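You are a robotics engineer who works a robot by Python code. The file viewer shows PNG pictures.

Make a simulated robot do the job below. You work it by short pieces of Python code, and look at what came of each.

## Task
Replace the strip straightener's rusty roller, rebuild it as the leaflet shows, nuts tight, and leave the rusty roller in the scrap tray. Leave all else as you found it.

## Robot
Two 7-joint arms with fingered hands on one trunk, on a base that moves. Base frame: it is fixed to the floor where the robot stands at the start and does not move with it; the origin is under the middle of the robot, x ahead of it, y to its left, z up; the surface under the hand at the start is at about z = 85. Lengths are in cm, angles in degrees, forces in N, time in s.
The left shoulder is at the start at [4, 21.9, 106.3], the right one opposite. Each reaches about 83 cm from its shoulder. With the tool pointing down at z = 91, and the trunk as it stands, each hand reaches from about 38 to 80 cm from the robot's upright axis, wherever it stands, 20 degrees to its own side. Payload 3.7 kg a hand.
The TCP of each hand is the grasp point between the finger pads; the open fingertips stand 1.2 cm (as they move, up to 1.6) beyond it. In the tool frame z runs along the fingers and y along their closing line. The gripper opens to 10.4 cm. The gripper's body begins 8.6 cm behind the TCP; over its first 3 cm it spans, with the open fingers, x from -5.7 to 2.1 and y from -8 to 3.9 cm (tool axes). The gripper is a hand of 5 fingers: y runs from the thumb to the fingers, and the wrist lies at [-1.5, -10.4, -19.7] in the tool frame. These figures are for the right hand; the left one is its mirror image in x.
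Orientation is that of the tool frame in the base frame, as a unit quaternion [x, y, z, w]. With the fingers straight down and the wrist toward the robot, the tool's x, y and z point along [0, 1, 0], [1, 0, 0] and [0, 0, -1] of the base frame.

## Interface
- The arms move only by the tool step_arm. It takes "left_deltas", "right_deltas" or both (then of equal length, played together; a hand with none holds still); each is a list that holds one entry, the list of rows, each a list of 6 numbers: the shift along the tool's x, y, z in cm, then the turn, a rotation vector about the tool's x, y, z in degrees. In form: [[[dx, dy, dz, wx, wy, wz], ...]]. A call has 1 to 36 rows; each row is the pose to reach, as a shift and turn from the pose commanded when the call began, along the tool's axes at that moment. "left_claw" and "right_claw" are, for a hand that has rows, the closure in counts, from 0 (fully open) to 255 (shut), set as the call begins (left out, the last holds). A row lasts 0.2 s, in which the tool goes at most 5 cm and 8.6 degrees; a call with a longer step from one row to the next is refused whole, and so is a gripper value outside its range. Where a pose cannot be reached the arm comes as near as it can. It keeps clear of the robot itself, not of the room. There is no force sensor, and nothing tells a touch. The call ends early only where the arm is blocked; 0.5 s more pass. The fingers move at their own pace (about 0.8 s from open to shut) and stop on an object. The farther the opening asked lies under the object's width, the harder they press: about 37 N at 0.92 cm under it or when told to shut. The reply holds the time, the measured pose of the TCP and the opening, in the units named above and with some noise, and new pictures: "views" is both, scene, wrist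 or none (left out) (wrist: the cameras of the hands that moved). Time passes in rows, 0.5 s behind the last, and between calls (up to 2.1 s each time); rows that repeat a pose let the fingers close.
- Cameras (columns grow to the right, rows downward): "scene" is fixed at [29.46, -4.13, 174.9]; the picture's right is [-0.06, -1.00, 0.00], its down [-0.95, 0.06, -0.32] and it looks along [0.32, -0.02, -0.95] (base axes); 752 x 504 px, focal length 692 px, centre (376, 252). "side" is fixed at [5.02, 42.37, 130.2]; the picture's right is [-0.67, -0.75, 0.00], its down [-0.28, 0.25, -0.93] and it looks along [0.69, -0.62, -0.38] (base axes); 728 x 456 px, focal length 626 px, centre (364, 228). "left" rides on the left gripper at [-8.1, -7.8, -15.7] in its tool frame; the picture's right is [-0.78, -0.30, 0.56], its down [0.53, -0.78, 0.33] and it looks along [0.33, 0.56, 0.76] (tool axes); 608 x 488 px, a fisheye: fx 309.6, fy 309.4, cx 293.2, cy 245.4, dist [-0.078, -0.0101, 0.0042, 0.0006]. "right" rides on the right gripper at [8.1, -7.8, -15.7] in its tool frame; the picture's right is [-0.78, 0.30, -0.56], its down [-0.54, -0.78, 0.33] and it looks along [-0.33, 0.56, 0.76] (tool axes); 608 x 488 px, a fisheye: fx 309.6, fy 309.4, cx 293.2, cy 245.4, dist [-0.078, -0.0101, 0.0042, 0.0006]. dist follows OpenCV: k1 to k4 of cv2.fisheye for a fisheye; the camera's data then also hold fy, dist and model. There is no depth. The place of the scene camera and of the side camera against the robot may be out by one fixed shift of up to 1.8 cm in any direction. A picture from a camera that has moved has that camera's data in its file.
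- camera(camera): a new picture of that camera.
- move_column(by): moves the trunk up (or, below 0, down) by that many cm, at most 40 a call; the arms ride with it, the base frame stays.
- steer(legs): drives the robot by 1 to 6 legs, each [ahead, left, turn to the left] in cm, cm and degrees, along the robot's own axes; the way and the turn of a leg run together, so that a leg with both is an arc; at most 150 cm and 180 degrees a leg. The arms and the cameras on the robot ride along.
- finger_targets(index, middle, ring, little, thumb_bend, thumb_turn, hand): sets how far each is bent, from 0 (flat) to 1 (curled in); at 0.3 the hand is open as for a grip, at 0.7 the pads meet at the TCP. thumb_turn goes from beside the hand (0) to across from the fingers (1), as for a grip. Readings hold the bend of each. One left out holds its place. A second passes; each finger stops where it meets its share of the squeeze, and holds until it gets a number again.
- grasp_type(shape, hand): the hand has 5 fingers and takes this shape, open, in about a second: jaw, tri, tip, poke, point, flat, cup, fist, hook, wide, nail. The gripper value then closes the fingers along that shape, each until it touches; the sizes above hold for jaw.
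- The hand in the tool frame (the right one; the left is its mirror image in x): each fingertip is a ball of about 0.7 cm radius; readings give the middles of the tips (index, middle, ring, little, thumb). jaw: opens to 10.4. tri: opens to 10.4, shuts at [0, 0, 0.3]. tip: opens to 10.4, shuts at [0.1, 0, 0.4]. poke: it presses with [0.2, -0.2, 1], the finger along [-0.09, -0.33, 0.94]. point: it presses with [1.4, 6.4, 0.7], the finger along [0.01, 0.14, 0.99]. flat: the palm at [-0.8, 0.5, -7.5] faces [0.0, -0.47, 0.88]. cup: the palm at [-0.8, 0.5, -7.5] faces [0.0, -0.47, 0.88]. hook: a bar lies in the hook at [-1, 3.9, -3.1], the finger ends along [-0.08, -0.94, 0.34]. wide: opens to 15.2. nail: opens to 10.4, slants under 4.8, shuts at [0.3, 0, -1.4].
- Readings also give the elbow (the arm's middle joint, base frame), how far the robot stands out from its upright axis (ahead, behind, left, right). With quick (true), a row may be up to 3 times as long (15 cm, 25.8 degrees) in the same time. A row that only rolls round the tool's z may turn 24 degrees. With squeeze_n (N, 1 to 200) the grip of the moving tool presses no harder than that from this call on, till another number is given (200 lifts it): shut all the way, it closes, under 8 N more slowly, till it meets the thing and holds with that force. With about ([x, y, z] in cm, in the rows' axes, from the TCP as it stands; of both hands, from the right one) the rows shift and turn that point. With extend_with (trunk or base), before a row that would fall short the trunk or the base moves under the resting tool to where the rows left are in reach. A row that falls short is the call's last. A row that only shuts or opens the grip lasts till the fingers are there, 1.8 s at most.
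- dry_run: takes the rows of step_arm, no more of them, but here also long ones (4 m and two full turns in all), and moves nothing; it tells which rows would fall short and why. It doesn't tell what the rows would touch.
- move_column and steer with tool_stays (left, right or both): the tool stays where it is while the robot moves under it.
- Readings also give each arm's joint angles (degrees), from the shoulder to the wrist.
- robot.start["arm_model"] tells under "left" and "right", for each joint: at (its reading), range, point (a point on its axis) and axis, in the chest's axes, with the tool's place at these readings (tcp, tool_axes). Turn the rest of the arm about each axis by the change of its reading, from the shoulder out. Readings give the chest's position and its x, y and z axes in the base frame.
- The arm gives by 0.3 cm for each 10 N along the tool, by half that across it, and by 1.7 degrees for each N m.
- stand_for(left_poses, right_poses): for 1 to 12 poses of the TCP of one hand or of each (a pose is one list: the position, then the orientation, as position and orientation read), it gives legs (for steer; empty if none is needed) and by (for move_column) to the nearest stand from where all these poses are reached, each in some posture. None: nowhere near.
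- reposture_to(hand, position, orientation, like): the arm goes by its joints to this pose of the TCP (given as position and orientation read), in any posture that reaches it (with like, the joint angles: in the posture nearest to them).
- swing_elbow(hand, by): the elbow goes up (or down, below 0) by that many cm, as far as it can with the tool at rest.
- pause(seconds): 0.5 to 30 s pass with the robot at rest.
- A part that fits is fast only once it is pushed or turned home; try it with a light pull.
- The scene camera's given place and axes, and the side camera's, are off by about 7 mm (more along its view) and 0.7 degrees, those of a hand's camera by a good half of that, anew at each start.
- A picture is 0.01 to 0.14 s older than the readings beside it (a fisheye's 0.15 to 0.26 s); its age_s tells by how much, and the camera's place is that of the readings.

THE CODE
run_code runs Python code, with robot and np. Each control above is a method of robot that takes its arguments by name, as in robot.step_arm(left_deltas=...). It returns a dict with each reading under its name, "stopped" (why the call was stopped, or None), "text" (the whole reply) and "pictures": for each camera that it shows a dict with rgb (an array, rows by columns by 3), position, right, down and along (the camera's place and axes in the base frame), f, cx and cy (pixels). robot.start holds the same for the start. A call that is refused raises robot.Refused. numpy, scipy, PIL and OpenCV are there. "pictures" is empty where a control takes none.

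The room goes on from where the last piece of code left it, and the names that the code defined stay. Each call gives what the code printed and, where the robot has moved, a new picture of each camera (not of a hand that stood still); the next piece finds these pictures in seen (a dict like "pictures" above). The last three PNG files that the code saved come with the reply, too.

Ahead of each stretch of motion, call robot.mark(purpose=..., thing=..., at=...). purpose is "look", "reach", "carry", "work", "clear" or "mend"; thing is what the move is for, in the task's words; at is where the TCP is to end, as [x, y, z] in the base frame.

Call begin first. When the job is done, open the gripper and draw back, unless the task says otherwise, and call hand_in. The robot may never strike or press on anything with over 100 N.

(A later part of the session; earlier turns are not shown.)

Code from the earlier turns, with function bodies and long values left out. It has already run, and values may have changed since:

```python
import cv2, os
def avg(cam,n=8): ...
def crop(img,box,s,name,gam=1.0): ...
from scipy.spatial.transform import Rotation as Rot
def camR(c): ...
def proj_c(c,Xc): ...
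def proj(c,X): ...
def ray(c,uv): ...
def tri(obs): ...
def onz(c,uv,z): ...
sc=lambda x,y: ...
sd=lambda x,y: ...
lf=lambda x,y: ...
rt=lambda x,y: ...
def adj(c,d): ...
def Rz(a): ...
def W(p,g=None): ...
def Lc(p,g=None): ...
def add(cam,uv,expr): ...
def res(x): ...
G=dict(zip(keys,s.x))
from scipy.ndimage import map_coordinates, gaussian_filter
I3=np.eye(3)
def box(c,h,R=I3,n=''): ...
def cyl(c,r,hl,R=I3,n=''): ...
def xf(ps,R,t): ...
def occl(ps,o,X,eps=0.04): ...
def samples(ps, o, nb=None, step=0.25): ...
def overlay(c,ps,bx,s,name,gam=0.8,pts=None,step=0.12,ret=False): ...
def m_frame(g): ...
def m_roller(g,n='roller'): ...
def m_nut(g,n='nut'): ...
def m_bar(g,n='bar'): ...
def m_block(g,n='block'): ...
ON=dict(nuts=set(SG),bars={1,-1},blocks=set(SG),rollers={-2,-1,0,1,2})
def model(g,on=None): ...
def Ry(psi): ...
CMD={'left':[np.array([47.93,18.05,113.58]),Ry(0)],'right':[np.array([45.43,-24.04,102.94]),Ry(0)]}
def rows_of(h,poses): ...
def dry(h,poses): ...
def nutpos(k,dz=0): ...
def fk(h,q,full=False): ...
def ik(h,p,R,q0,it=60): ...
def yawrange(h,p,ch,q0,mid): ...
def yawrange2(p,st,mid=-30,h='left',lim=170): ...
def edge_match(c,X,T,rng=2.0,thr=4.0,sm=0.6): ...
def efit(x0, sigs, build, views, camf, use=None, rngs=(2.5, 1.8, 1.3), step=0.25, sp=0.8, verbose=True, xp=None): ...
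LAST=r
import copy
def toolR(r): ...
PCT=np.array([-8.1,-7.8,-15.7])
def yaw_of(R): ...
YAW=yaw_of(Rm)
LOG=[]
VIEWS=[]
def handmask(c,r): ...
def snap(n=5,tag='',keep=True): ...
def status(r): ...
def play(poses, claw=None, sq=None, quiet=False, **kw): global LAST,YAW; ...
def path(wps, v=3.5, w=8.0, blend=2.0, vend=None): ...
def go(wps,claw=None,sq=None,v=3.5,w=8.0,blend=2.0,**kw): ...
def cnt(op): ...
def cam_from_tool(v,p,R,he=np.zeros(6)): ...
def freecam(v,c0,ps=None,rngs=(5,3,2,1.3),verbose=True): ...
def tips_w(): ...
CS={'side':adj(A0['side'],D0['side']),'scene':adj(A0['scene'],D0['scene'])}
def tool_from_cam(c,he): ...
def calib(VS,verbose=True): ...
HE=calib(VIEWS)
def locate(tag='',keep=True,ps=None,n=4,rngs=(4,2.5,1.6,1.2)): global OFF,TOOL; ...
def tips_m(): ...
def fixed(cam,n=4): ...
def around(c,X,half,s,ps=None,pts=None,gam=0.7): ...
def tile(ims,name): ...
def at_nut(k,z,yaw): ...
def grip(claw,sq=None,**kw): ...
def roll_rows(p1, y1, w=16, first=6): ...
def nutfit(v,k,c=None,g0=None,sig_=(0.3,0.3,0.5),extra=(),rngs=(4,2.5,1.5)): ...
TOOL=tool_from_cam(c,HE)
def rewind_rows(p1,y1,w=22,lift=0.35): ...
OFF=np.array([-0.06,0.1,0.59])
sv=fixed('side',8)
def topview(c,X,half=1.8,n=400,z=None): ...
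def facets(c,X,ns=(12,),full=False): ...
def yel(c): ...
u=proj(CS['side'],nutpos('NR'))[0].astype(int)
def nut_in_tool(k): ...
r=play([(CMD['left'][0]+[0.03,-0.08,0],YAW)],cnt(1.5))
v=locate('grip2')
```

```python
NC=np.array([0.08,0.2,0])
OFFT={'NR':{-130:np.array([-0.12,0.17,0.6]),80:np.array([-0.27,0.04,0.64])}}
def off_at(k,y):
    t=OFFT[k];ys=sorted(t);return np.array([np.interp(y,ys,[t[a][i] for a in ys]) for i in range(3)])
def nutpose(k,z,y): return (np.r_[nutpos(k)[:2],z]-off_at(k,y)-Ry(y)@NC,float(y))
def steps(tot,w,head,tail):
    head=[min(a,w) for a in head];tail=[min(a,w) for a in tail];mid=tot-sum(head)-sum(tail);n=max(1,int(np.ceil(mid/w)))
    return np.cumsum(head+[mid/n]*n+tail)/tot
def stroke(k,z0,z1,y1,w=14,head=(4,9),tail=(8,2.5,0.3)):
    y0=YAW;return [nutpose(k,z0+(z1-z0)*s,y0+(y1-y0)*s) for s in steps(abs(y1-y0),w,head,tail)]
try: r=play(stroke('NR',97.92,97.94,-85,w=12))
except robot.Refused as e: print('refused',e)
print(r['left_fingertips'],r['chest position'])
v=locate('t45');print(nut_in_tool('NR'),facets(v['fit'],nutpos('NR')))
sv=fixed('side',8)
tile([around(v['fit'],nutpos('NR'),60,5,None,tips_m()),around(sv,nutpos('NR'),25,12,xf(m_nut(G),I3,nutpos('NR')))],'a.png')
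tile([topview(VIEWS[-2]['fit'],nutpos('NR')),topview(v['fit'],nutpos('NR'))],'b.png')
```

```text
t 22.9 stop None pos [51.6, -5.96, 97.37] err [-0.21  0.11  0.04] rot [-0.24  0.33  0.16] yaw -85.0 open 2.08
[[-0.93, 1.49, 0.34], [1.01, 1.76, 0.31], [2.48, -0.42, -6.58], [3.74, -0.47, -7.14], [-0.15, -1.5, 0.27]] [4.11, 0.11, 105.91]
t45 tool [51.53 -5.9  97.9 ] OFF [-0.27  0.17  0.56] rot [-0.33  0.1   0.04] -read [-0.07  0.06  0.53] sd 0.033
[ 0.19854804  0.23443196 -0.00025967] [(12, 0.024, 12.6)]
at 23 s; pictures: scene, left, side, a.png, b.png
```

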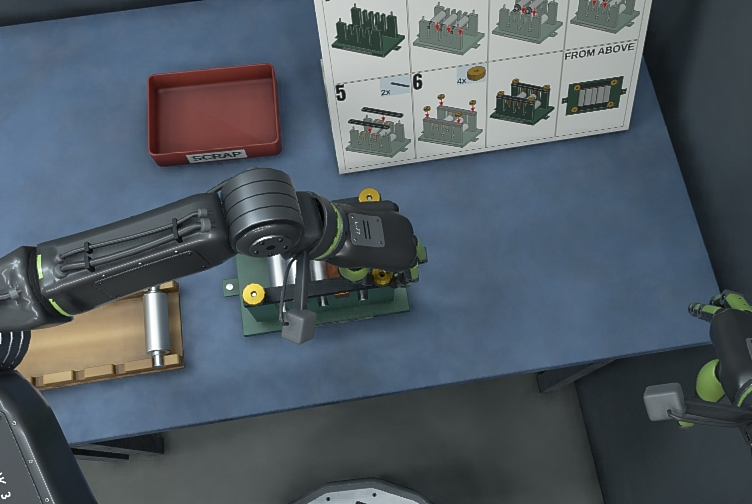

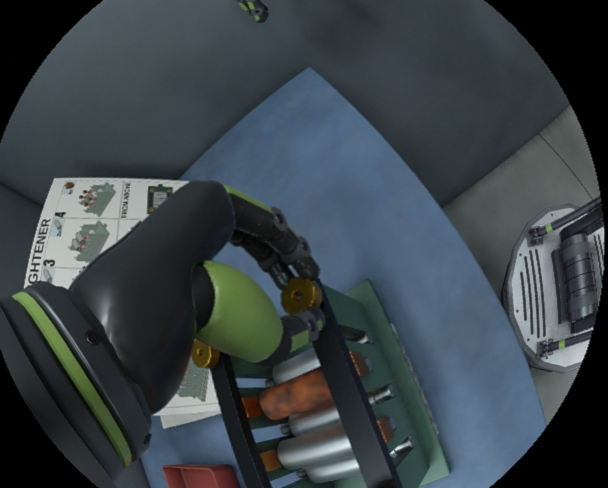

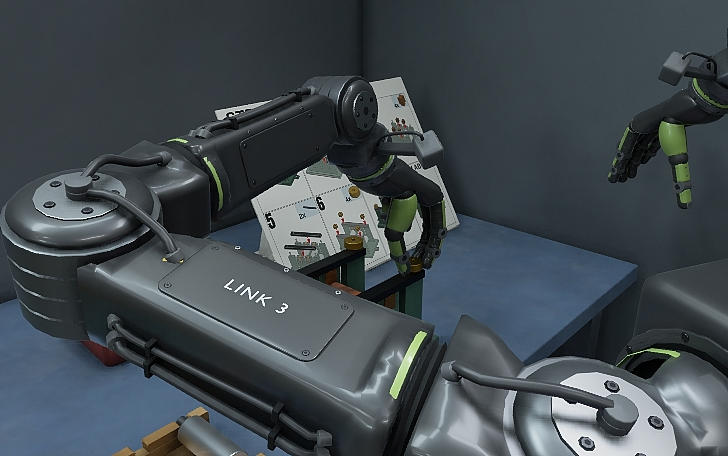

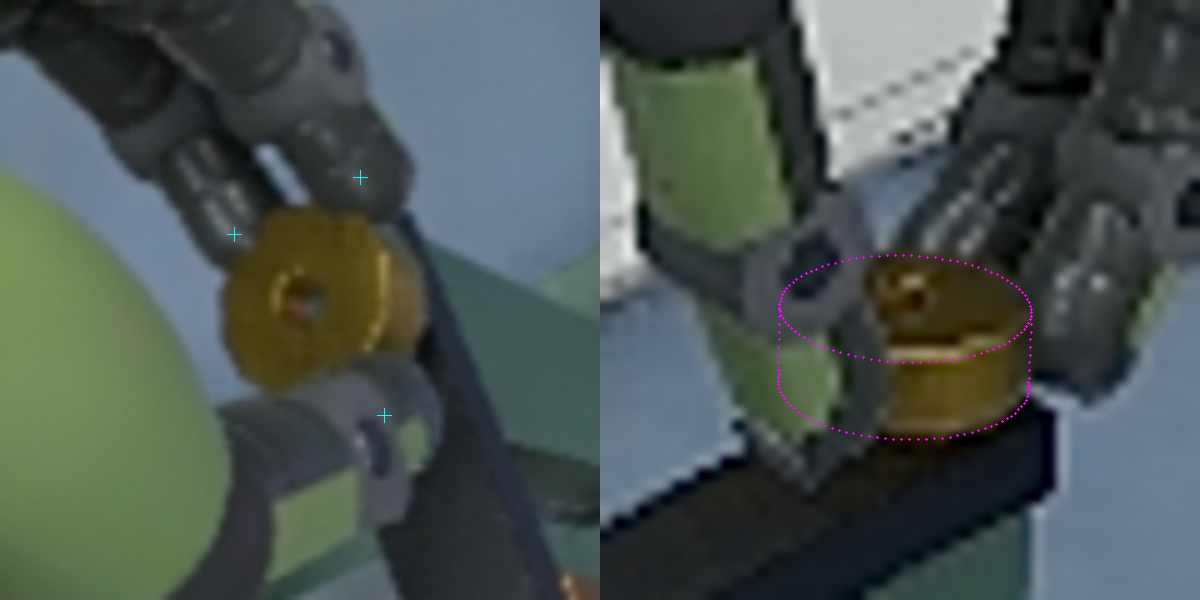

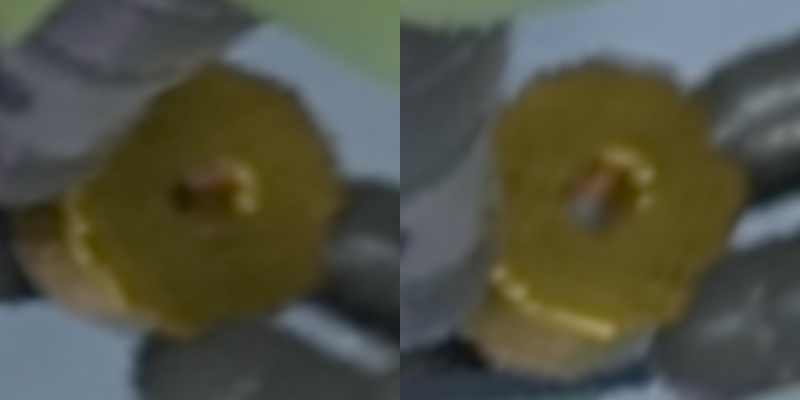

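```python
NC=np.array([0.1,0.22,0])
r=play(stroke('NR',97.94,98.02,65,w=15));print(r['left_fingertips'],r['chest position'],r['left_joint angles'])
v=locate('t195',rngs=(6,4,2.5,1.6,1.2));print(nut_in_tool('NR'),nutfit(v,'NR',sig_=(0.03,0.03,0.5)))
tile([around(v['fit'],nutpos('NR'),60,5,xf(m_nut(G),I3,nutpos('NR')),tips_m()),around(v['fit'],nutpos('NR'),60,5)],'a.png')
```

```text
t 25.9 stop None pos [51.97, -6.48, 97.4] err [-0.04 -0.07  0.02] rot [-0.14 -0.09  0.04] yaw 65.0 open 2.09
[[-0.88, 1.4, 0.29], [0.9, 1.72, 0.23], [2.48, -0.42, -6.58], [3.74, -0.47, -7.14], [-0.16, -1.54, 0.17]] [4.29, 0.09, 106.24] [125.0, 8.3, -116.9, 85.6, 108.1, -107.0, 148.3]
t195 tool [51.88 -6.36 97.96] OFF [-0.13  0.05  0.58] rot [ 0.33 -0.21 -0.96] -read [-0.09  0.12  0.56] sd 0.032
[0.21543706 0.16113681 0.06397309] (array([51.75410667, -6.11876284, 97.90841582]), array([0.02762858, 0.02972166, 0.05776016]))
at 26 s; pictures: scene, left, side, a.png
```

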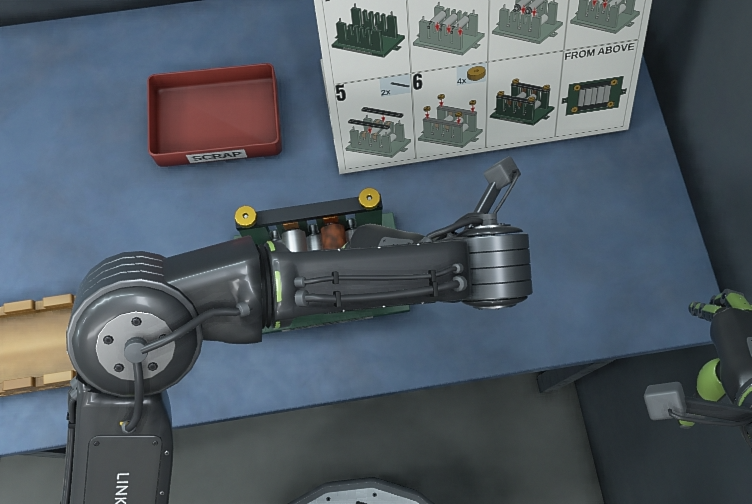

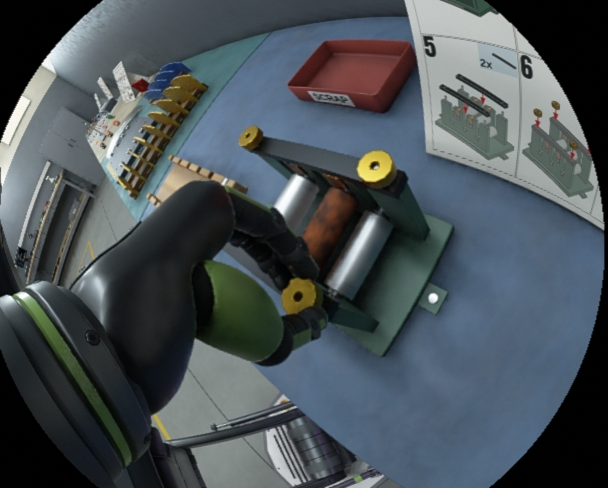

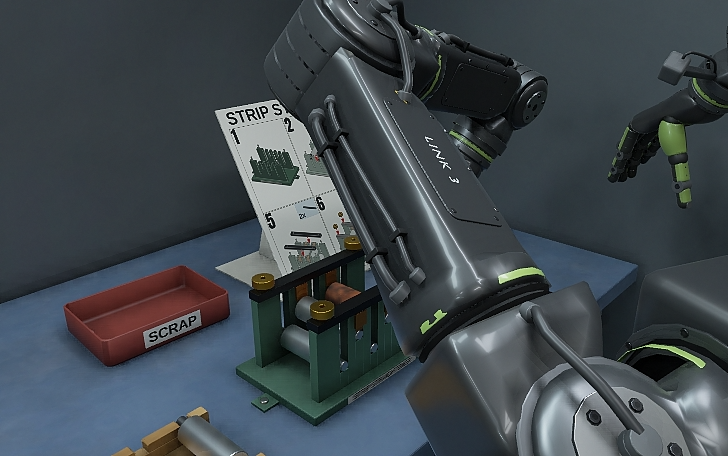

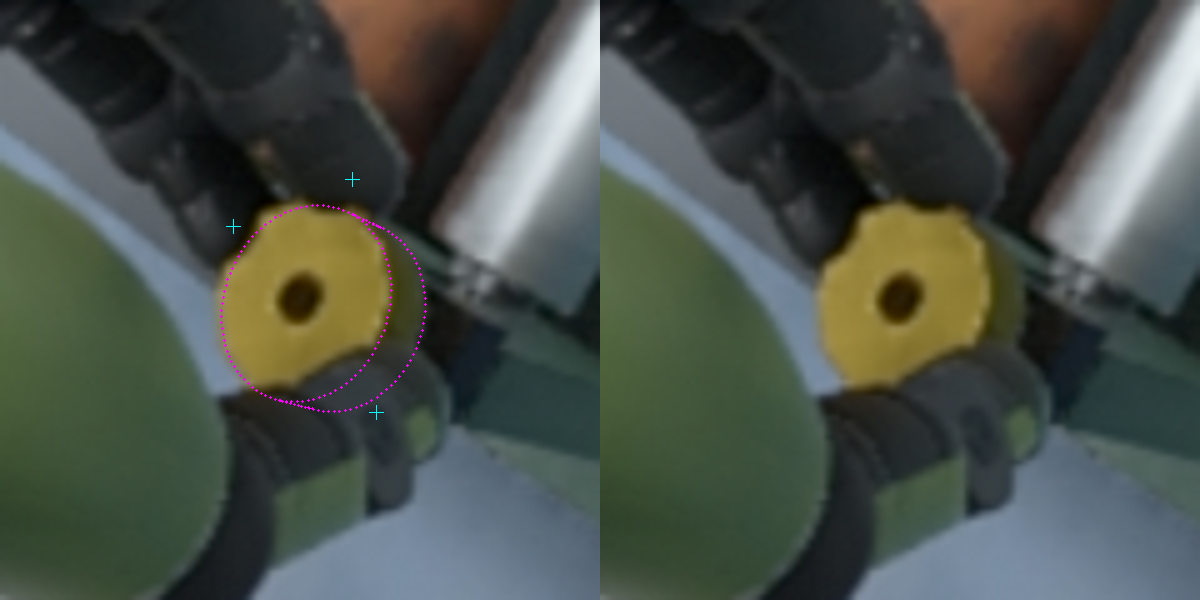

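```python
def rewind(k,z0,z1,y1,w=22,lift=0.3):
    y0=YAW;ss=steps(abs(y1-y0),w,(0.05,3,12),(13,5,1,0.1));out=[]
    for i,s in enumerate(ss):
        l=0 if i==0 else lift*min(1,np.sin(np.pi*s)*2.5)
        out.append(nutpose(k,z0+(z1-z0)*s+l,y0+(y1-y0)*s))
    return out
r=play(rewind('NR',98.02,98.04,-130),cnt(4.0))
v=locate('open-130b');sv=fixed('side',8)
def side_dz(sv,k,g0=None,sg=(0.01,0.01,0.6),rngs=(4,2.5,1.5)):
    return nutfit(dict(on=ON),k,c=sv,sig_=sg,g0=g0,rngs=rngs)[0]
print('side',side_dz(CS['side'],'NR'),side_dz(sv,'NR'),'hand',nutfit(v,'NR',sig_=(0.01,0.01,0.6))[0],facets(v['fit'],nutpos('NR',0.08)))
tile([around(v['fit'],nutpos('NR'),40,7.5,xf(m_nut(G),I3,nutpos('NR'))),around(sv,nutpos('NR'),25,12,xf(m_nut(G),I3,nutpos('NR')))],'a.png')
```

```text
t 29.8 stop None pos [51.64, -5.86, 97.51] err [-0.3   0.2   0.07] rot [-0.11  0.04  0.01] yaw -130.0 open 3.88
open-130b tool [51.78 -5.78 98.07] OFF [-0.16  0.28  0.63] rot [-0.26 -0.13  0.01] -read [0.14 0.08 0.56] sd 0.028
side [51.7520648  -6.11854715 97.89178904] [51.75365205 -6.11688424 97.99169556] hand [51.76204655 -6.11844672 97.94196085] [(12, 0.015, 3.6)]
at 30 s; pictures: scene, left, side, a.png
```

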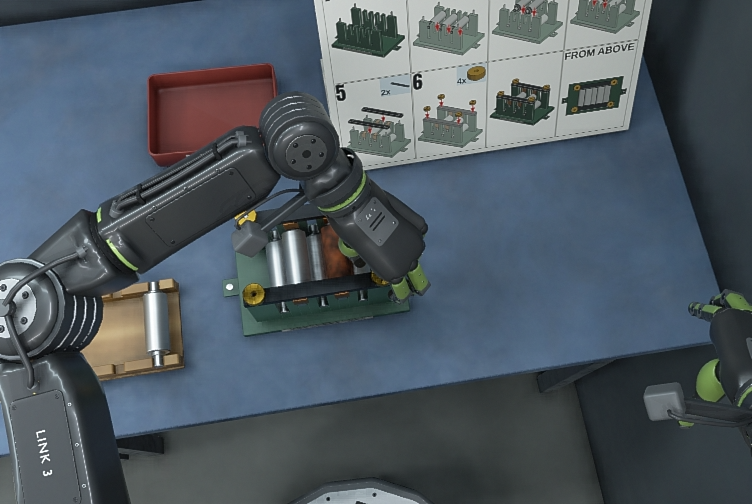

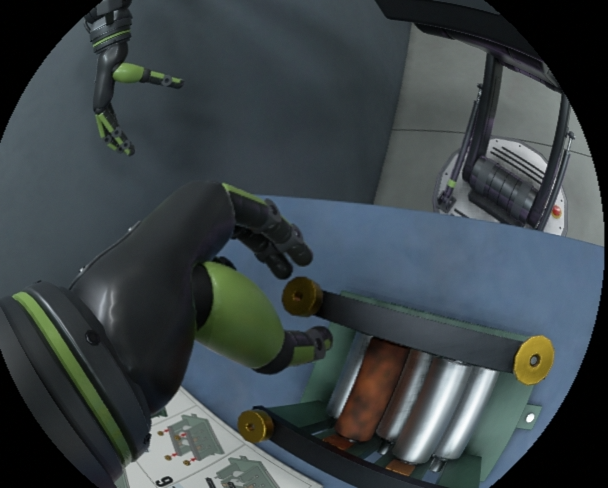

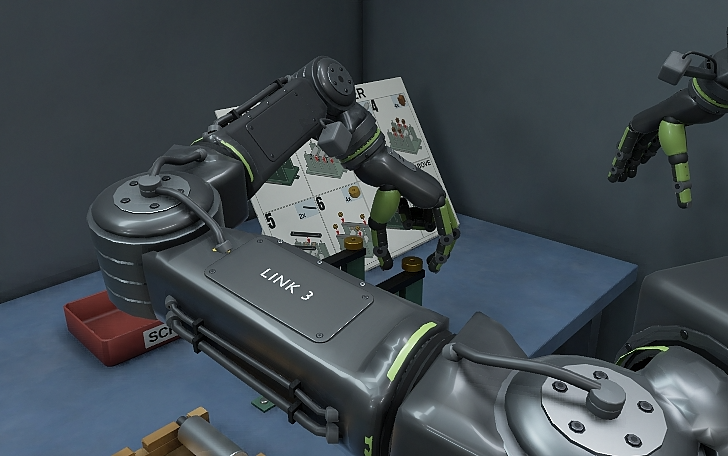

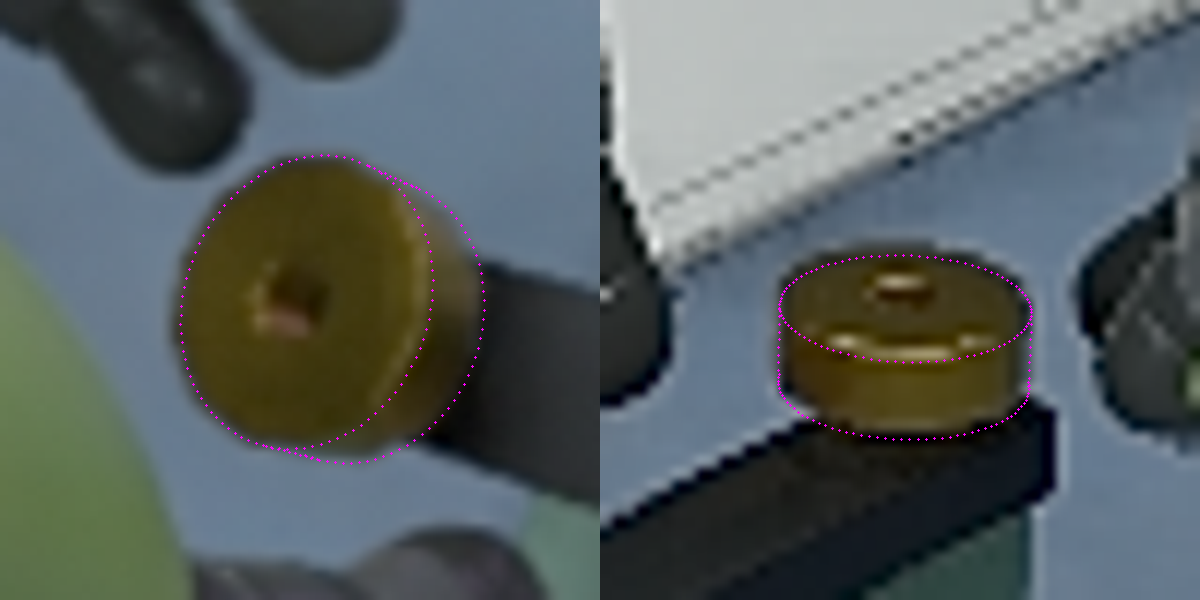

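```python
def nut_z(v,k,z0):
    c=dict(v['fit']);c['mask']=None;c['_sm']=v['_sm']
    return nutfit(v,k,c=c,g0=np.r_[nutpos(k)[:2],z0],sig_=(0.01,0.01,0.6),rngs=(2.5,1.6,1.2))[0][2]
print([round(nut_z(a,'NR',97.93),3) for a in VIEWS[3:]],[a['tag'] for a in VIEWS[3:]])
print(dry('left',[nutpose('NR',98,a) for a in list(range(-130,81,30))+list(range(80,-201,-20))]))
OFFT['NR']={-130:np.array([-0.13,0.2,0.6]),-85:np.array([-0.22,0.17,0.58]),80:np.array([-0.2,0.04,0.62])}
TURN={'NR':297.}
r=grip(cnt(1.55))
r=play(stroke('NR',98.0,98.08,80,w=18));print(r['left_fingertips'],r['left_joint angles']);TURN['NR']+=210
r=play(rewind('NR',98.08,98.0,-190),cnt(4.0));print(r['left_elbow'],r['left_joint angles'])
v=locate('open-190');sv=fixed('side',8)
print('side',side_dz(sv,'NR',nutpos('NR',0.17)),'hand',nut_z(v,'NR',98.06),facets(v['fit'],nutpos('NR',0.15)))
tile([around(v['fit'],nutpos('NR'),40,7.5,xf(m_nut(G),I3,nutpos('NR'))),around(sv,nutpos('NR'),25,12,xf(m_nut(G),I3,nutpos('NR')))],'a.png')
```

```text
[np.float64(97.929), np.float64(97.891), np.float64(97.932), np.float64(97.954), np.float64(97.95), np.float64(97.947), np.float64(97.95), np.float64(97.983)] ['atNR', 'gripNR', 'open80', 'open-130', 'grip2', 't45', 't195', 'open-130b']
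Traceback (most recent call last):
  File "code30", line 6, in <module>
    print(dry('left',[nutpose('NR',98,a) for a in list(range(-130,81,30))+list(range(80,-201,-20))]))
          ~~~^^^^^^^^^^^^^^^^^^^^^^^^^^^^^^^^^^^^^^^^^^^^^^^^^^^^^^^^^^^^^^^^^^^^^^^^^^^^^^^^^^^^^^^
  File "code9", line 10, in dry
    r=robot.dry_run(**{h+'_deltas':[rows_of(h,poses)]});return r['text']
                                    ~~~~~~~^^^^^^^^^
  File "code9", line 8, in rows_of
    return [[float(v) for v in np.r_[Rc.T@(np.array(p)-p0),Rot.from_matrix(Rc.T@R).as_rotvec(degrees=True)]] for p,R in poses]
                                                                           ~~~~^~
ValueError: matmul: Input operand 1 does not have enough dimensions (has 0, gufunc core with signature (n?,k),(k,m?)->(n?,m?) requires 1)
at 30 s; pictures: none, as the robot has not moved
```

```python
def dryy(poses): return dry('left',[(a[0],Ry(a[1])) for a in poses]).split('\n')[0]
t=dryy([nutpose('NR',98,a) for a in list(range(-130,81,30))+list(range(80,-201,-20))]);print(t);assert 'every row' in t
OFFT['NR']={-130:np.array([-0.13,0.2,0.6]),-85:np.array([-0.22,0.17,0.58]),80:np.array([-0.2,0.04,0.62])}
TURN={'NR':297.}
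r=grip(cnt(1.55))
r=play(stroke('NR',98.0,98.08,80,w=18));print(r['left_fingertips'],r['left_joint angles']);TURN['NR']+=210
r=play(rewind('NR',98.08,98.0,-190),cnt(4.0));print(r['left_elbow'],r['left_joint angles'])
v=locate('open-190');sv=fixed('side',8)
print('side',side_dz(sv,'NR',nutpos('NR',0.17)),'hand',nut_z(v,'NR',98.06),facets(v['fit'],nutpos('NR',0.15)))
tile([around(v['fit'],nutpos('NR'),40,7.5,xf(m_nut(G),I3,nutpos('NR'))),around(sv,nutpos('NR'),25,12,xf(m_nut(G),I3,nutpos('NR')))],'a.png')
```

```text
left hand would fall short: row 8, 9, 10, 11 (row 8: joint 6, 7 at its end (1 is at the shoulder); short by 0.1 cm and 47.0 degrees; another posture of the arm reaches the last pose; with extend_with the robot looks for a place from which the rows are in reach)
Traceback (most recent call last):
  File "code31", line 3, in <module>
    t=dryy([nutpose('NR',98,a) for a in list(range(-130,81,30))+list(range(80,-201,-20))]);print(t);assert 'every row' in t
                                                                                                           ^^^^^^^^^^^^^^^^
AssertionError
at 30 s; pictures: scene, side
```

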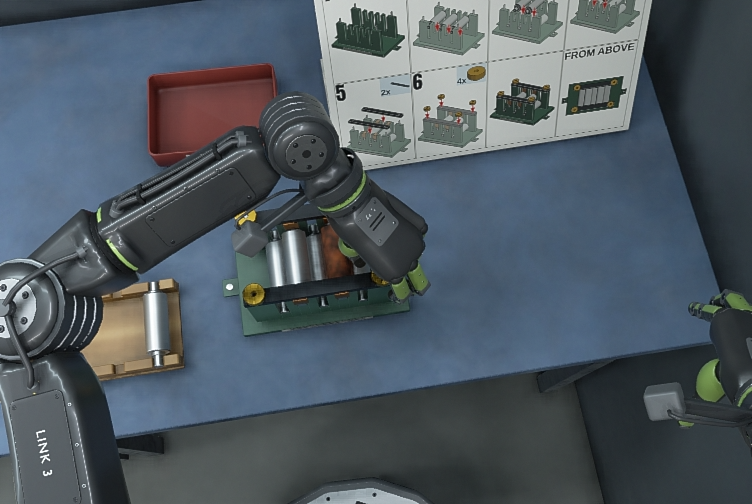

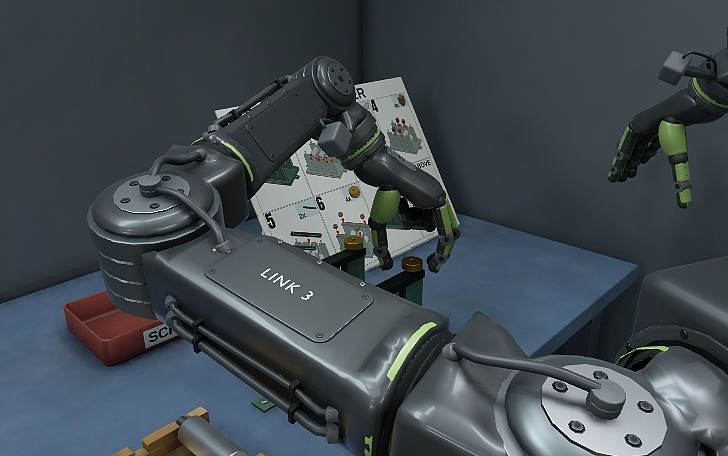

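```python
def dryy(poses):
    rows=rows_of('left',[(a[0],Ry(a[1])) for a in poses])
    for r_,a in zip(rows,poses): r_[3:]=[0.,0.,-float(a[1]-YAW)]
    return robot.dry_run(left_deltas=[rows])['text'].split('\n')[0]
t=dryy([nutpose('NR',98,a) for a in list(range(-130,81,30))+list(range(80,-201,-20))]);print(t);assert 'every row' in t
OFFT['NR']={-130:np.array([-0.13,0.2,0.6]),-85:np.array([-0.22,0.17,0.58]),80:np.array([-0.2,0.04,0.62])}
TURN={'NR':297.}
r=grip(cnt(1.55))
r=play(stroke('NR',98.0,98.08,80,w=18));print(r['left_fingertips'],r['left_joint angles']);TURN['NR']+=210
r=play(rewind('NR',98.08,98.0,-190),cnt(4.0));print(r['left_elbow'],r['left_joint angles'])
v=locate('open-190');sv=fixed('side',8)
print('side',side_dz(sv,'NR',nutpos('NR',0.17)),'hand',nut_z(v,'NR',98.06),facets(v['fit'],nutpos('NR',0.15)))
tile([around(v['fit'],nutpos('NR'),40,7.5,xf(m_nut(G),I3,nutpos('NR'))),around(sv,nutpos('NR'),25,12,xf(m_nut(G),I3,nutpos('NR')))],'a.png')
```

```text
every row is in reach
t 31.1 stop None pos [51.65, -5.89, 97.48] err [-0.29  0.17  0.04] rot [-0.07  0.15  0.01] yaw -130.0 open 1.98
   tips [[-0.88, 1.45, 0.37], [0.93, 1.8, 0.45], [-0.01, -1.49, 0.2]]
t 34.8 stop None pos [51.97, -6.36, 97.67] err [-0.04  0.03  0.21] rot [ 0.07 -0.47  0.24] yaw 80.0 open 1.97
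[[-0.86, 1.38, 0.29], [0.89, 1.78, 0.29], [2.46, -0.52, -6.48], [3.7, -0.56, -7.02], [0.02, -1.63, 0.2]] [125.3, 4.5, -121.5, 77.8, 117.2, -109.3, 157.0]
t 39.7 stop None pos [51.86, -6.15, 97.58] err [-0.26  0.11  0.18] rot [0.1  0.24 0.1 ] yaw -190.0 open 4.13
[45.37, 14.94, 115.34] [107.7, 13.9, -103.1, 55.1, 139.6, -115.5, -122.7]
open-190 tool [51.98 -6.19 98.03] OFF [-0.14  0.06  0.63] rot [0.08 0.01 0.24] -read [ 0.12 -0.04  0.45] sd 0.025
side [51.75301491 -6.11766627 98.04082127] hand 98.03151978024312 [(12, 0.0269, 5.6)]
at 40 s; pictures: scene, left, side, a.png
```

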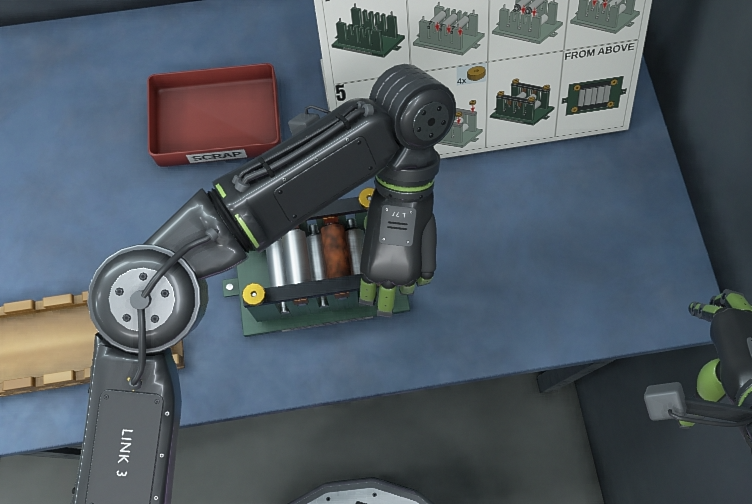

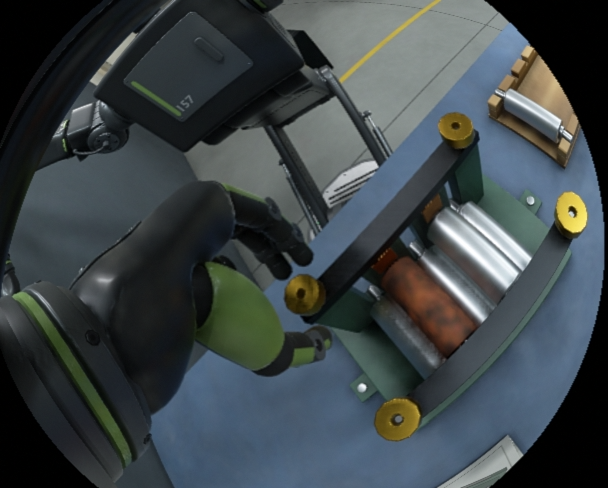

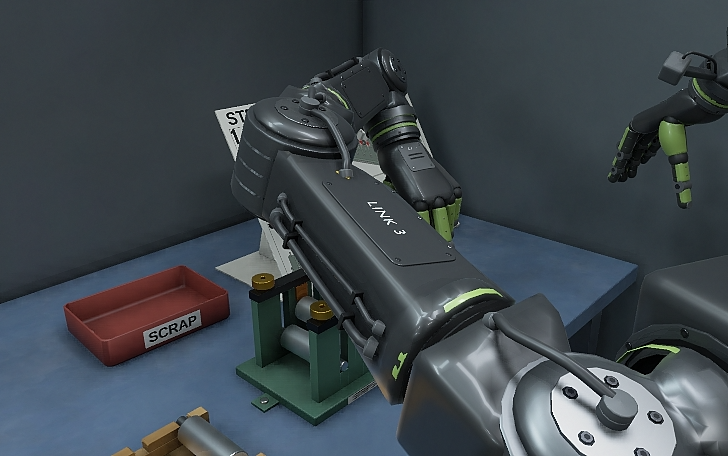

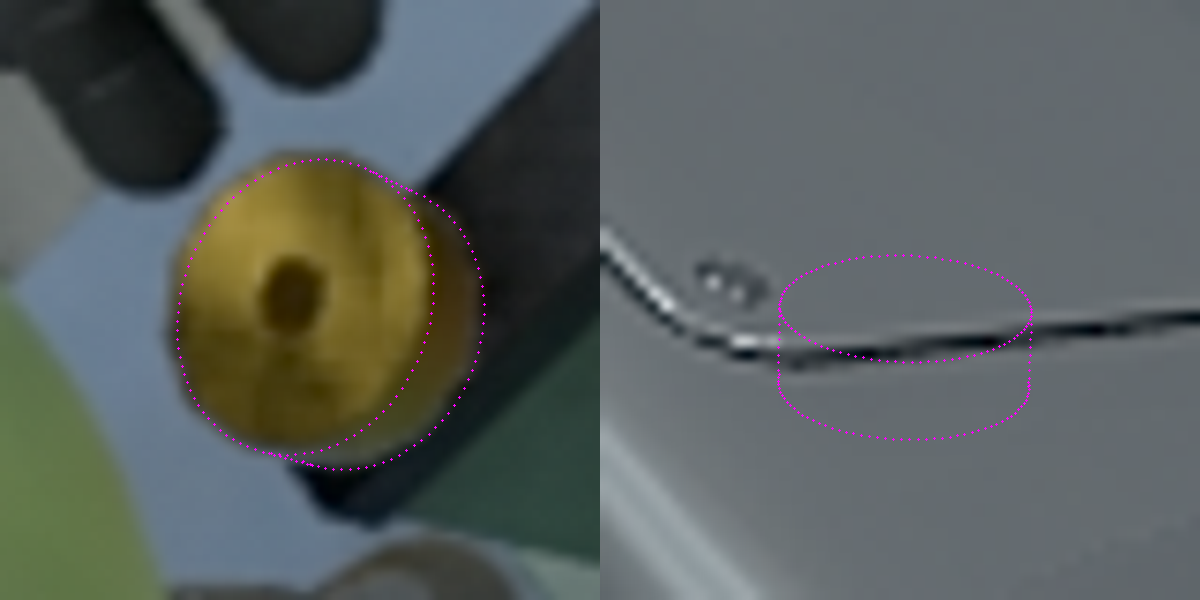

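```python
OFFT['NR'][-190]=np.array([-0.15,0.08,0.62])
PITCH=0.1
def stroke2(k,z0,dz,y1,pull=0.0,w=18):
    y0=YAW;return [nutpose(k,z0+dz*s+pull*np.clip((s-0.6)/0.35,0,1),y0+(y1-y0)*s) for s in steps(abs(y1-y0),w,(4,10),(9,3,0.4))]
def loc_k(k,tag,keep=False):
    global OFF
    OFF=off_at(k,YAW);on=copy.deepcopy(ON);on['nuts']=on['nuts']-{k}
    return locate(tag,keep,ps=model(G,on),n=3,rngs=(5,3,1.8,1.2))
zn=98.03
for i in range(2):
    r=grip(cnt(1.55),quiet=True);d=80-YAW;dz=PITCH*d/360
    r=play(stroke2('NR',zn-0.03,dz,80,pull=0.22));TURN['NR']+=d
    v=loc_k('NR','end');ze=nut_z(v,'NR',zn+dz+0.1);print('  turned',TURN['NR'],'nut z held',round(ze,3),'expected',round(zn+dz,3),[r['left_fingertips'][i] for i in(0,1,4)])
    im1=around(v['fit'],nutpos('NR'),40,7.5,xf(m_nut(G),I3,np.r_[nutpos('NR')[:2],ze]))
    if ze>zn+dz+0.1: print('FREE?');tile([im1],'a.png');break
    r=play(rewind('NR',zn+dz+0.15,zn+dz-0.03,-180),cnt(4.0))
    v=loc_k('NR','open');z2=nut_z(v,'NR',zn+dz);print('  nut z open',round(z2,3),'rise',round(z2-zn,3),facets(v['fit'],np.r_[nutpos('NR')[:2],z2]))
    tile([im1,around(v['fit'],nutpos('NR'),40,7.5,xf(m_nut(G),I3,np.r_[nutpos('NR')[:2],z2]))],'a.png')
    rise=z2-zn;zn=z2
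    if rise<0.035: print('no rise');break
```

```text
tips [[-0.79, 1.57, 0.31], [0.88, 1.57, 0.3], [-0.06, -1.45, 0.18]]
t 45.0 stop None pos [51.84, -6.28, 97.76] err [-0.17  0.11  0.09] rot [0.37 0.31 0.02] yaw 80.0 open 1.92
end tool [51.74 -6.28 98.22] OFF [-0.27  0.11  0.55] rot [0.56 0.45 0.01] -read [-0.1   0.    0.46] sd 0.029
  turned 777.0 nut z held 98.111 expected 98.105 [[-0.89, 1.57, 0.34], [0.87, 1.58, 0.36], [-0.01, -1.58, 0.24]]
t 49.8 stop None pos [52.03, -5.91, 97.62] err [-0.09  0.21  0.16] rot [ 0.08  0.24 -0.16] yaw -180.0 open 4.11
open tool [52.04 -5.93 98.06] OFF [-0.08  0.19  0.61] rot [0.23 0.17 0.1 ] -read [ 0.01 -0.02  0.44] sd 0.023
  nut z open 98.124 rise 0.094 [(12, 0.0195, 5.4)]
   tips [[-0.86, 1.51, 0.28], [0.96, 1.83, 0.29], [-0.15, -1.51, 0.15]]
t 54.6 stop None pos [52.04, -6.34, 97.72] err [ 0.03  0.05 -0.05] rot [-0.05 -0.57  0.13] yaw 80.0 open 1.98
end tool [52.   -6.38 98.31] OFF [-0.01  0.01  0.54] rot [ 0.91 -0.21 -1.32] -read [-0.04 -0.04  0.59] sd 0.03
  turned 1037.0 nut z held 98.171 expected 98.197 [[-0.84, 1.44, 0.27], [0.9, 1.71, 0.41], [0.03, -1.61, 0.24]]
t 59.6 stop None pos [52.08, -6.02, 97.69] err [-0.04  0.1   0.14] rot [0.   0.32 0.32] yaw -180.0 open 4.02
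open tool [52.09 -5.95 98.2 ] OFF [-0.03  0.17  0.65] rot [0.18 0.33 0.18] -read [0.01 0.07 0.51] sd 0.023
  nut z open 98.194 rise 0.069 [(12, 0.016, 13.1)]
at 60 s; pictures: scene, left, side, a.png
```

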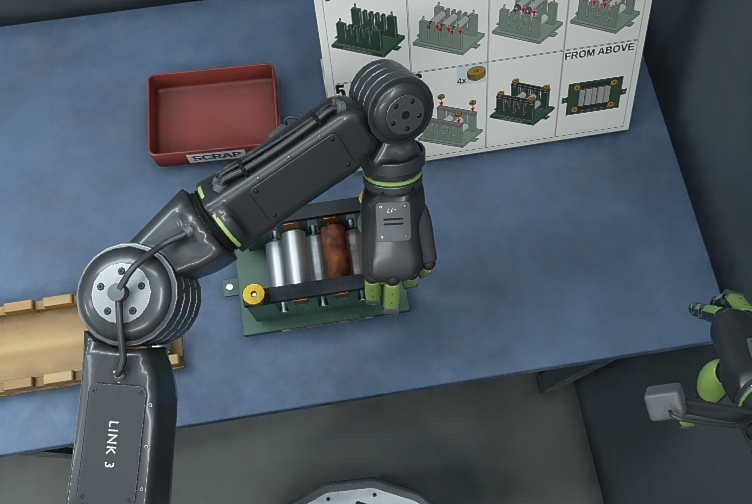

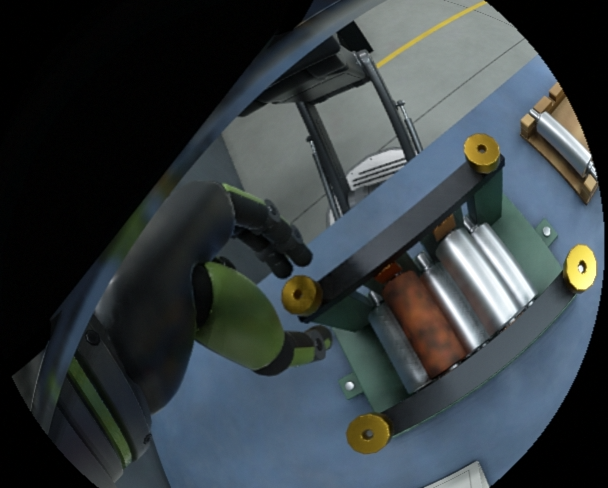

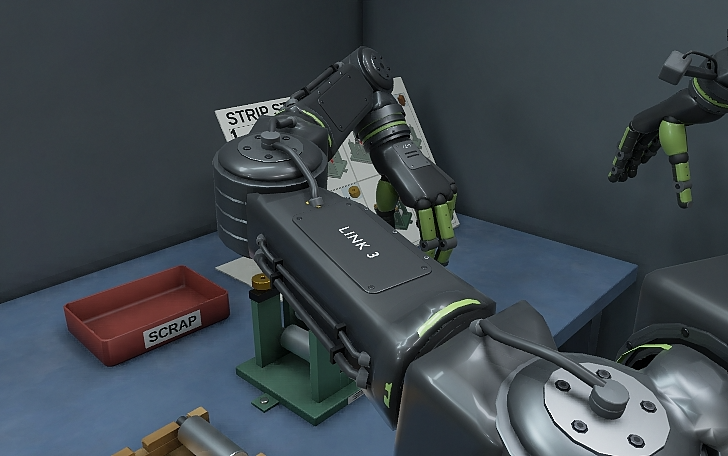

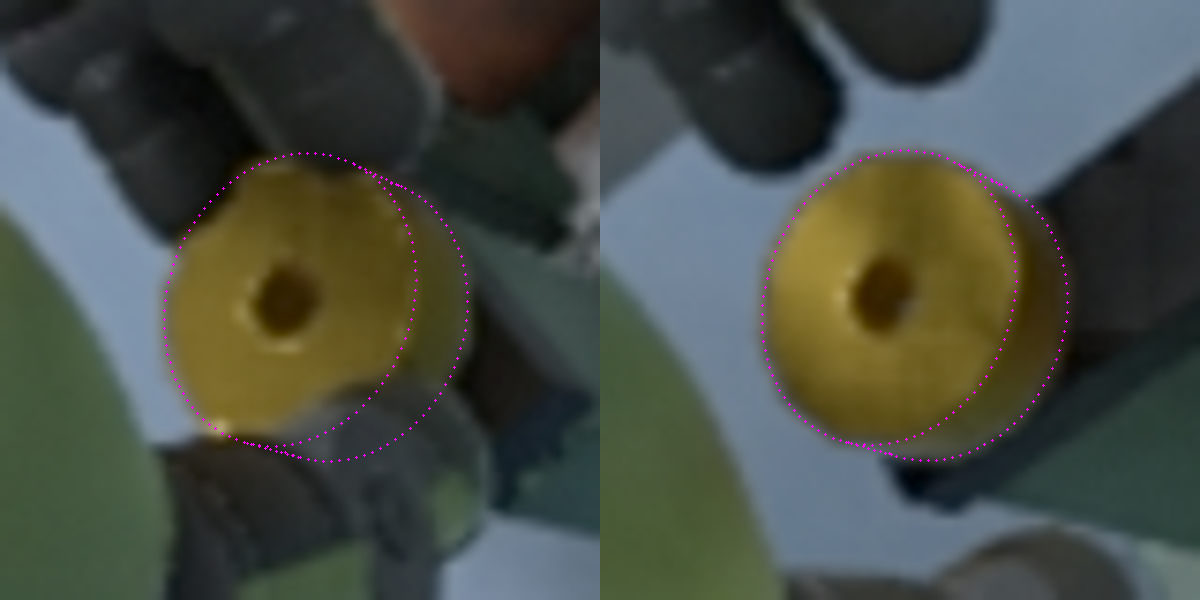

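```python
def camgap(q):
    P_,Rt,pts,axs=fk('left',q,True);c=P_+Rt@PCT;a,b=pts[3],pts[5];t=np.clip((c-a)@(b-a)/((b-a)@(b-a)),0,1);return round(float(np.linalg.norm(a+t*(b-a)-c)),1)
print([(y,camgap(r_['left_joint angles']),r_['left_elbow'][2]) for c_,y,r_ in LOG if y<-100])
def unscrew(k,zn,n,ylo,yhi,pull=0.22,op=1.55):
    for i in range(n):
        r=play([(CMD['left'][0],YAW)],cnt(op),quiet=True);d=yhi-YAW;dz=PITCH*d/360
        r=play(stroke2(k,zn-0.03,dz,yhi,pull=pull),quiet=True);TURN[k]+=d
        v=loc_k(k,'end');ze=nut_z(v,k,zn+dz+0.1);print('  turned',TURN[k],'nut z held',round(ze,3),'expected',round(zn+dz,3),'open',r['left_opening'])
        im1=around(v['fit'],nutpos(k),40,7.5,xf(m_nut(G),I3,np.r_[nutpos(k)[:2],ze]))
        if ze>zn+dz+0.08: print('FREE?');tile([im1],'a.png');return ze,True
        r=play(rewind(k,zn+dz+pull*0.7,zn+dz-0.03,ylo),cnt(4.0),quiet=True)
        v=loc_k(k,'open');z2=nut_z(v,k,zn+dz);print('  nut z open',round(z2,3),'rise',round(z2-zn,3),'camgap',camgap(r['left_joint angles']),'elbow',r['left_elbow'])
        tile([im1,around(v['fit'],nutpos(k),40,7.5,xf(m_nut(G),I3,np.r_[nutpos(k)[:2],z2]))],'a.png')
        rise=z2-zn;zn=z2
        if rise<0.03: print('no rise');break
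    return zn,False
zn,free=unscrew('NR',zn,3,-160,80)
```

```text
[(-130.0, 5.9, 105.32), (-130.0, 5.7, 102.59), (-130.0, 5.7, 102.59), (-130.0, 6.4, 110.57), (-130.0, 6.4, 110.57), (-129.99999999999994, 6.4, 111.32), (-129.99999999999994, 6.4, 111.19), (-189.99999999999994, 5.9, 115.34), (-189.99999999999994, 5.8, 115.65), (-180.0, 3.9, 112.32), (-180.0, 3.9, 112.23), (-180.00000000000006, 3.9, 112.72)]
end tool [51.83 -6.33 98.39] OFF [-0.18  0.06  0.56] rot [ 0.53 -0.08 -0.26] -read [-0.05  0.04  0.48] sd 0.03
  turned 1297.0 nut z held 98.249 expected 98.266 open 1.99
open tool [51.92 -5.89 98.29] OFF [-0.14  0.19  0.66] rot [-0.24  0.13  0.12] -read [ 0.06 -0.05  0.46] sd 0.022
  nut z open 98.256 rise 0.062 camgap 1.7 elbow [46.7, 20.25, 111.24]
end tool [51.82 -6.19 98.55] OFF [-0.2   0.2   0.65] rot [ 0.56  0.17 -0.61] -read [-0.09  0.03  0.61] sd 0.031
  turned 1537.0 nut z held 98.514 expected 98.323 open 1.8
FREE?
at 74 s; pictures: scene, left, side, a.png
```

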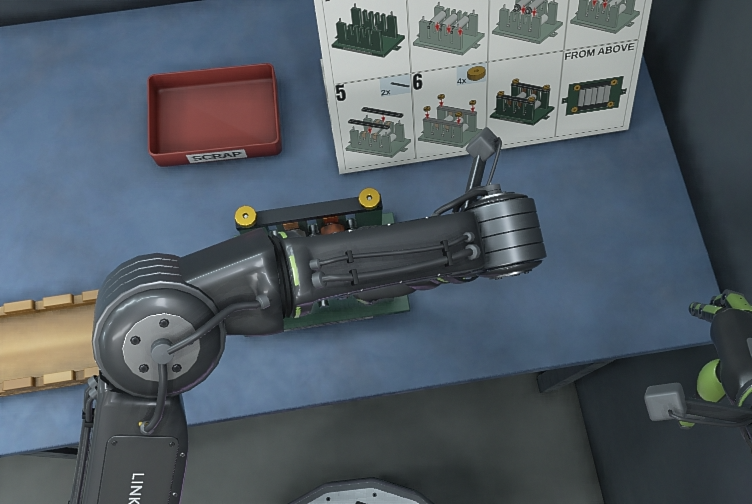

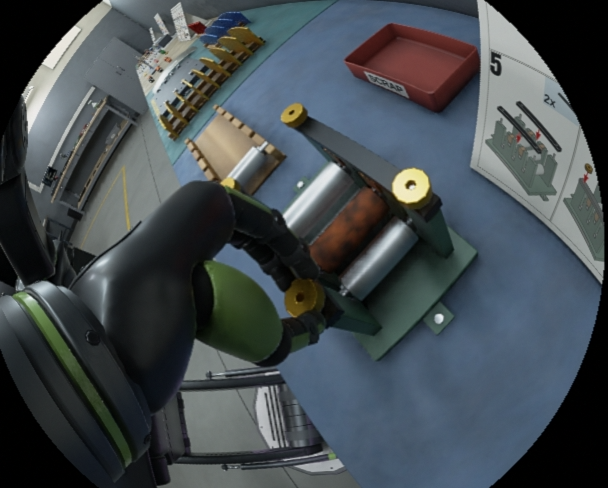

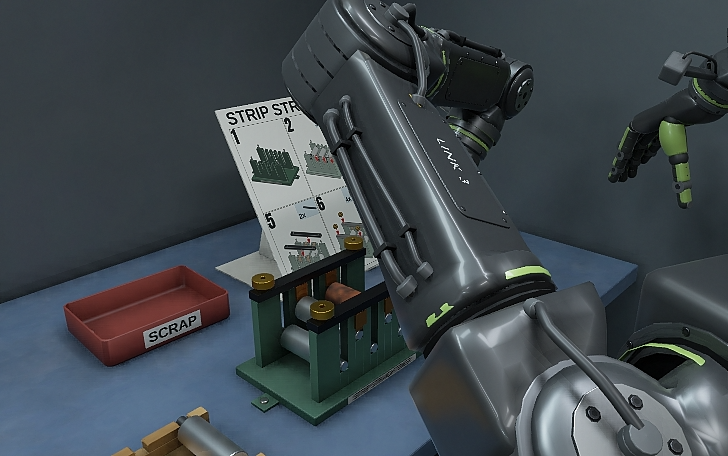

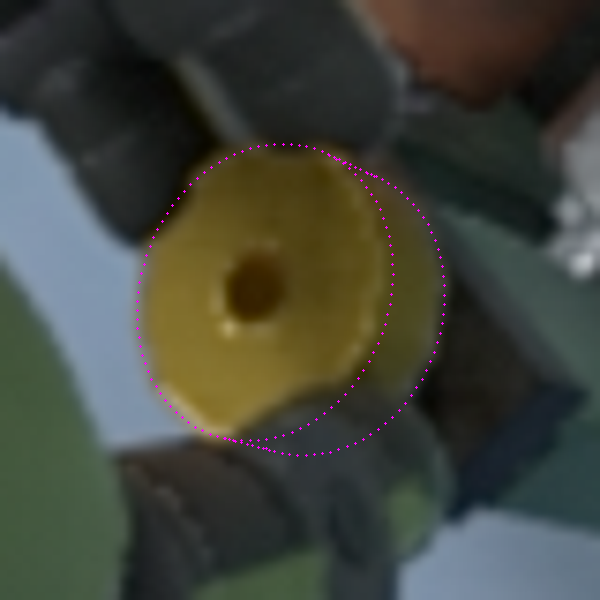

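```python
def in_tool_cam(v):
    c=cam_from_tool(v,np.zeros(3),I3,HE);return c
def tipmask(v,r,rad=12):
    m=np.zeros((488,608),np.uint8);c=in_tool_cam(v);uv=proj(c,np.array(r['left_fingertips']))
    for i in(0,1): u=tuple(int(round(a)) for a in uv[i]);cv2.circle(m,u,rad,1,-1);cv2.line(m,u,(u[0]-30,u[1]-30),1,2*rad)
    u=tuple(int(round(a)) for a in uv[4]);cv2.circle(m,u,rad+4,1,-1);cv2.line(m,u,(u[0]-40,u[1]+14),1,2*rad+6)
    return m>0
FL_=np.diag([1.,-1,-1])  # upright part -> tool axes
def nut_pose_tool(v,t0,a0=(0,0),sg=(0.3,0.3,0.3,10,10),rngs=(4,2.5,1.5,1.2)):
    c=in_tool_cam(v);c['mask']=tipmask(v,v['r'])
    def b(x,i): return xf(m_nut(G,'T')+[cyl((0,0,-0.005),0.28,0.005,n='T')],Rot.from_rotvec([x[3],x[4],0],degrees=True).as_matrix()@FL_,x[:3])
    x,s=efit(np.r_[t0,a0],sg,b,[c],lambda x,i:c,rngs=rngs,step=0.1,verbose=False,sp=0.6)
    return x,s,c,b(x,0)
v=snap(6,'free',False)
t0=(np.r_[nutpos('NR')[:2],98.5]-TOOL[0])@TOOL[1]
x,s,c,ps=nut_pose_tool(v,t0);print(t0.round(2),x.round(2),s.round(2),LAST['left_fingertips'])
tile([around(c,x[:3],40,7.5,ps),around(c,x[:3],40,7.5,None,np.array(LAST['left_fingertips']))],'a.png')
```

```text
[0.07 0.06 0.05] [-0.02 -0.03 -0.22  0.76 -5.7 ] [0.04 0.05 0.09 1.4  0.94] [[-0.94, 1.5, 0.42], [0.81, 1.58, 0.59], [2.54, -0.33, -6.65], [3.65, -0.46, -7.13], [0.1, -1.76, 0.28]]
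at 74 s; pictures: a.png
```

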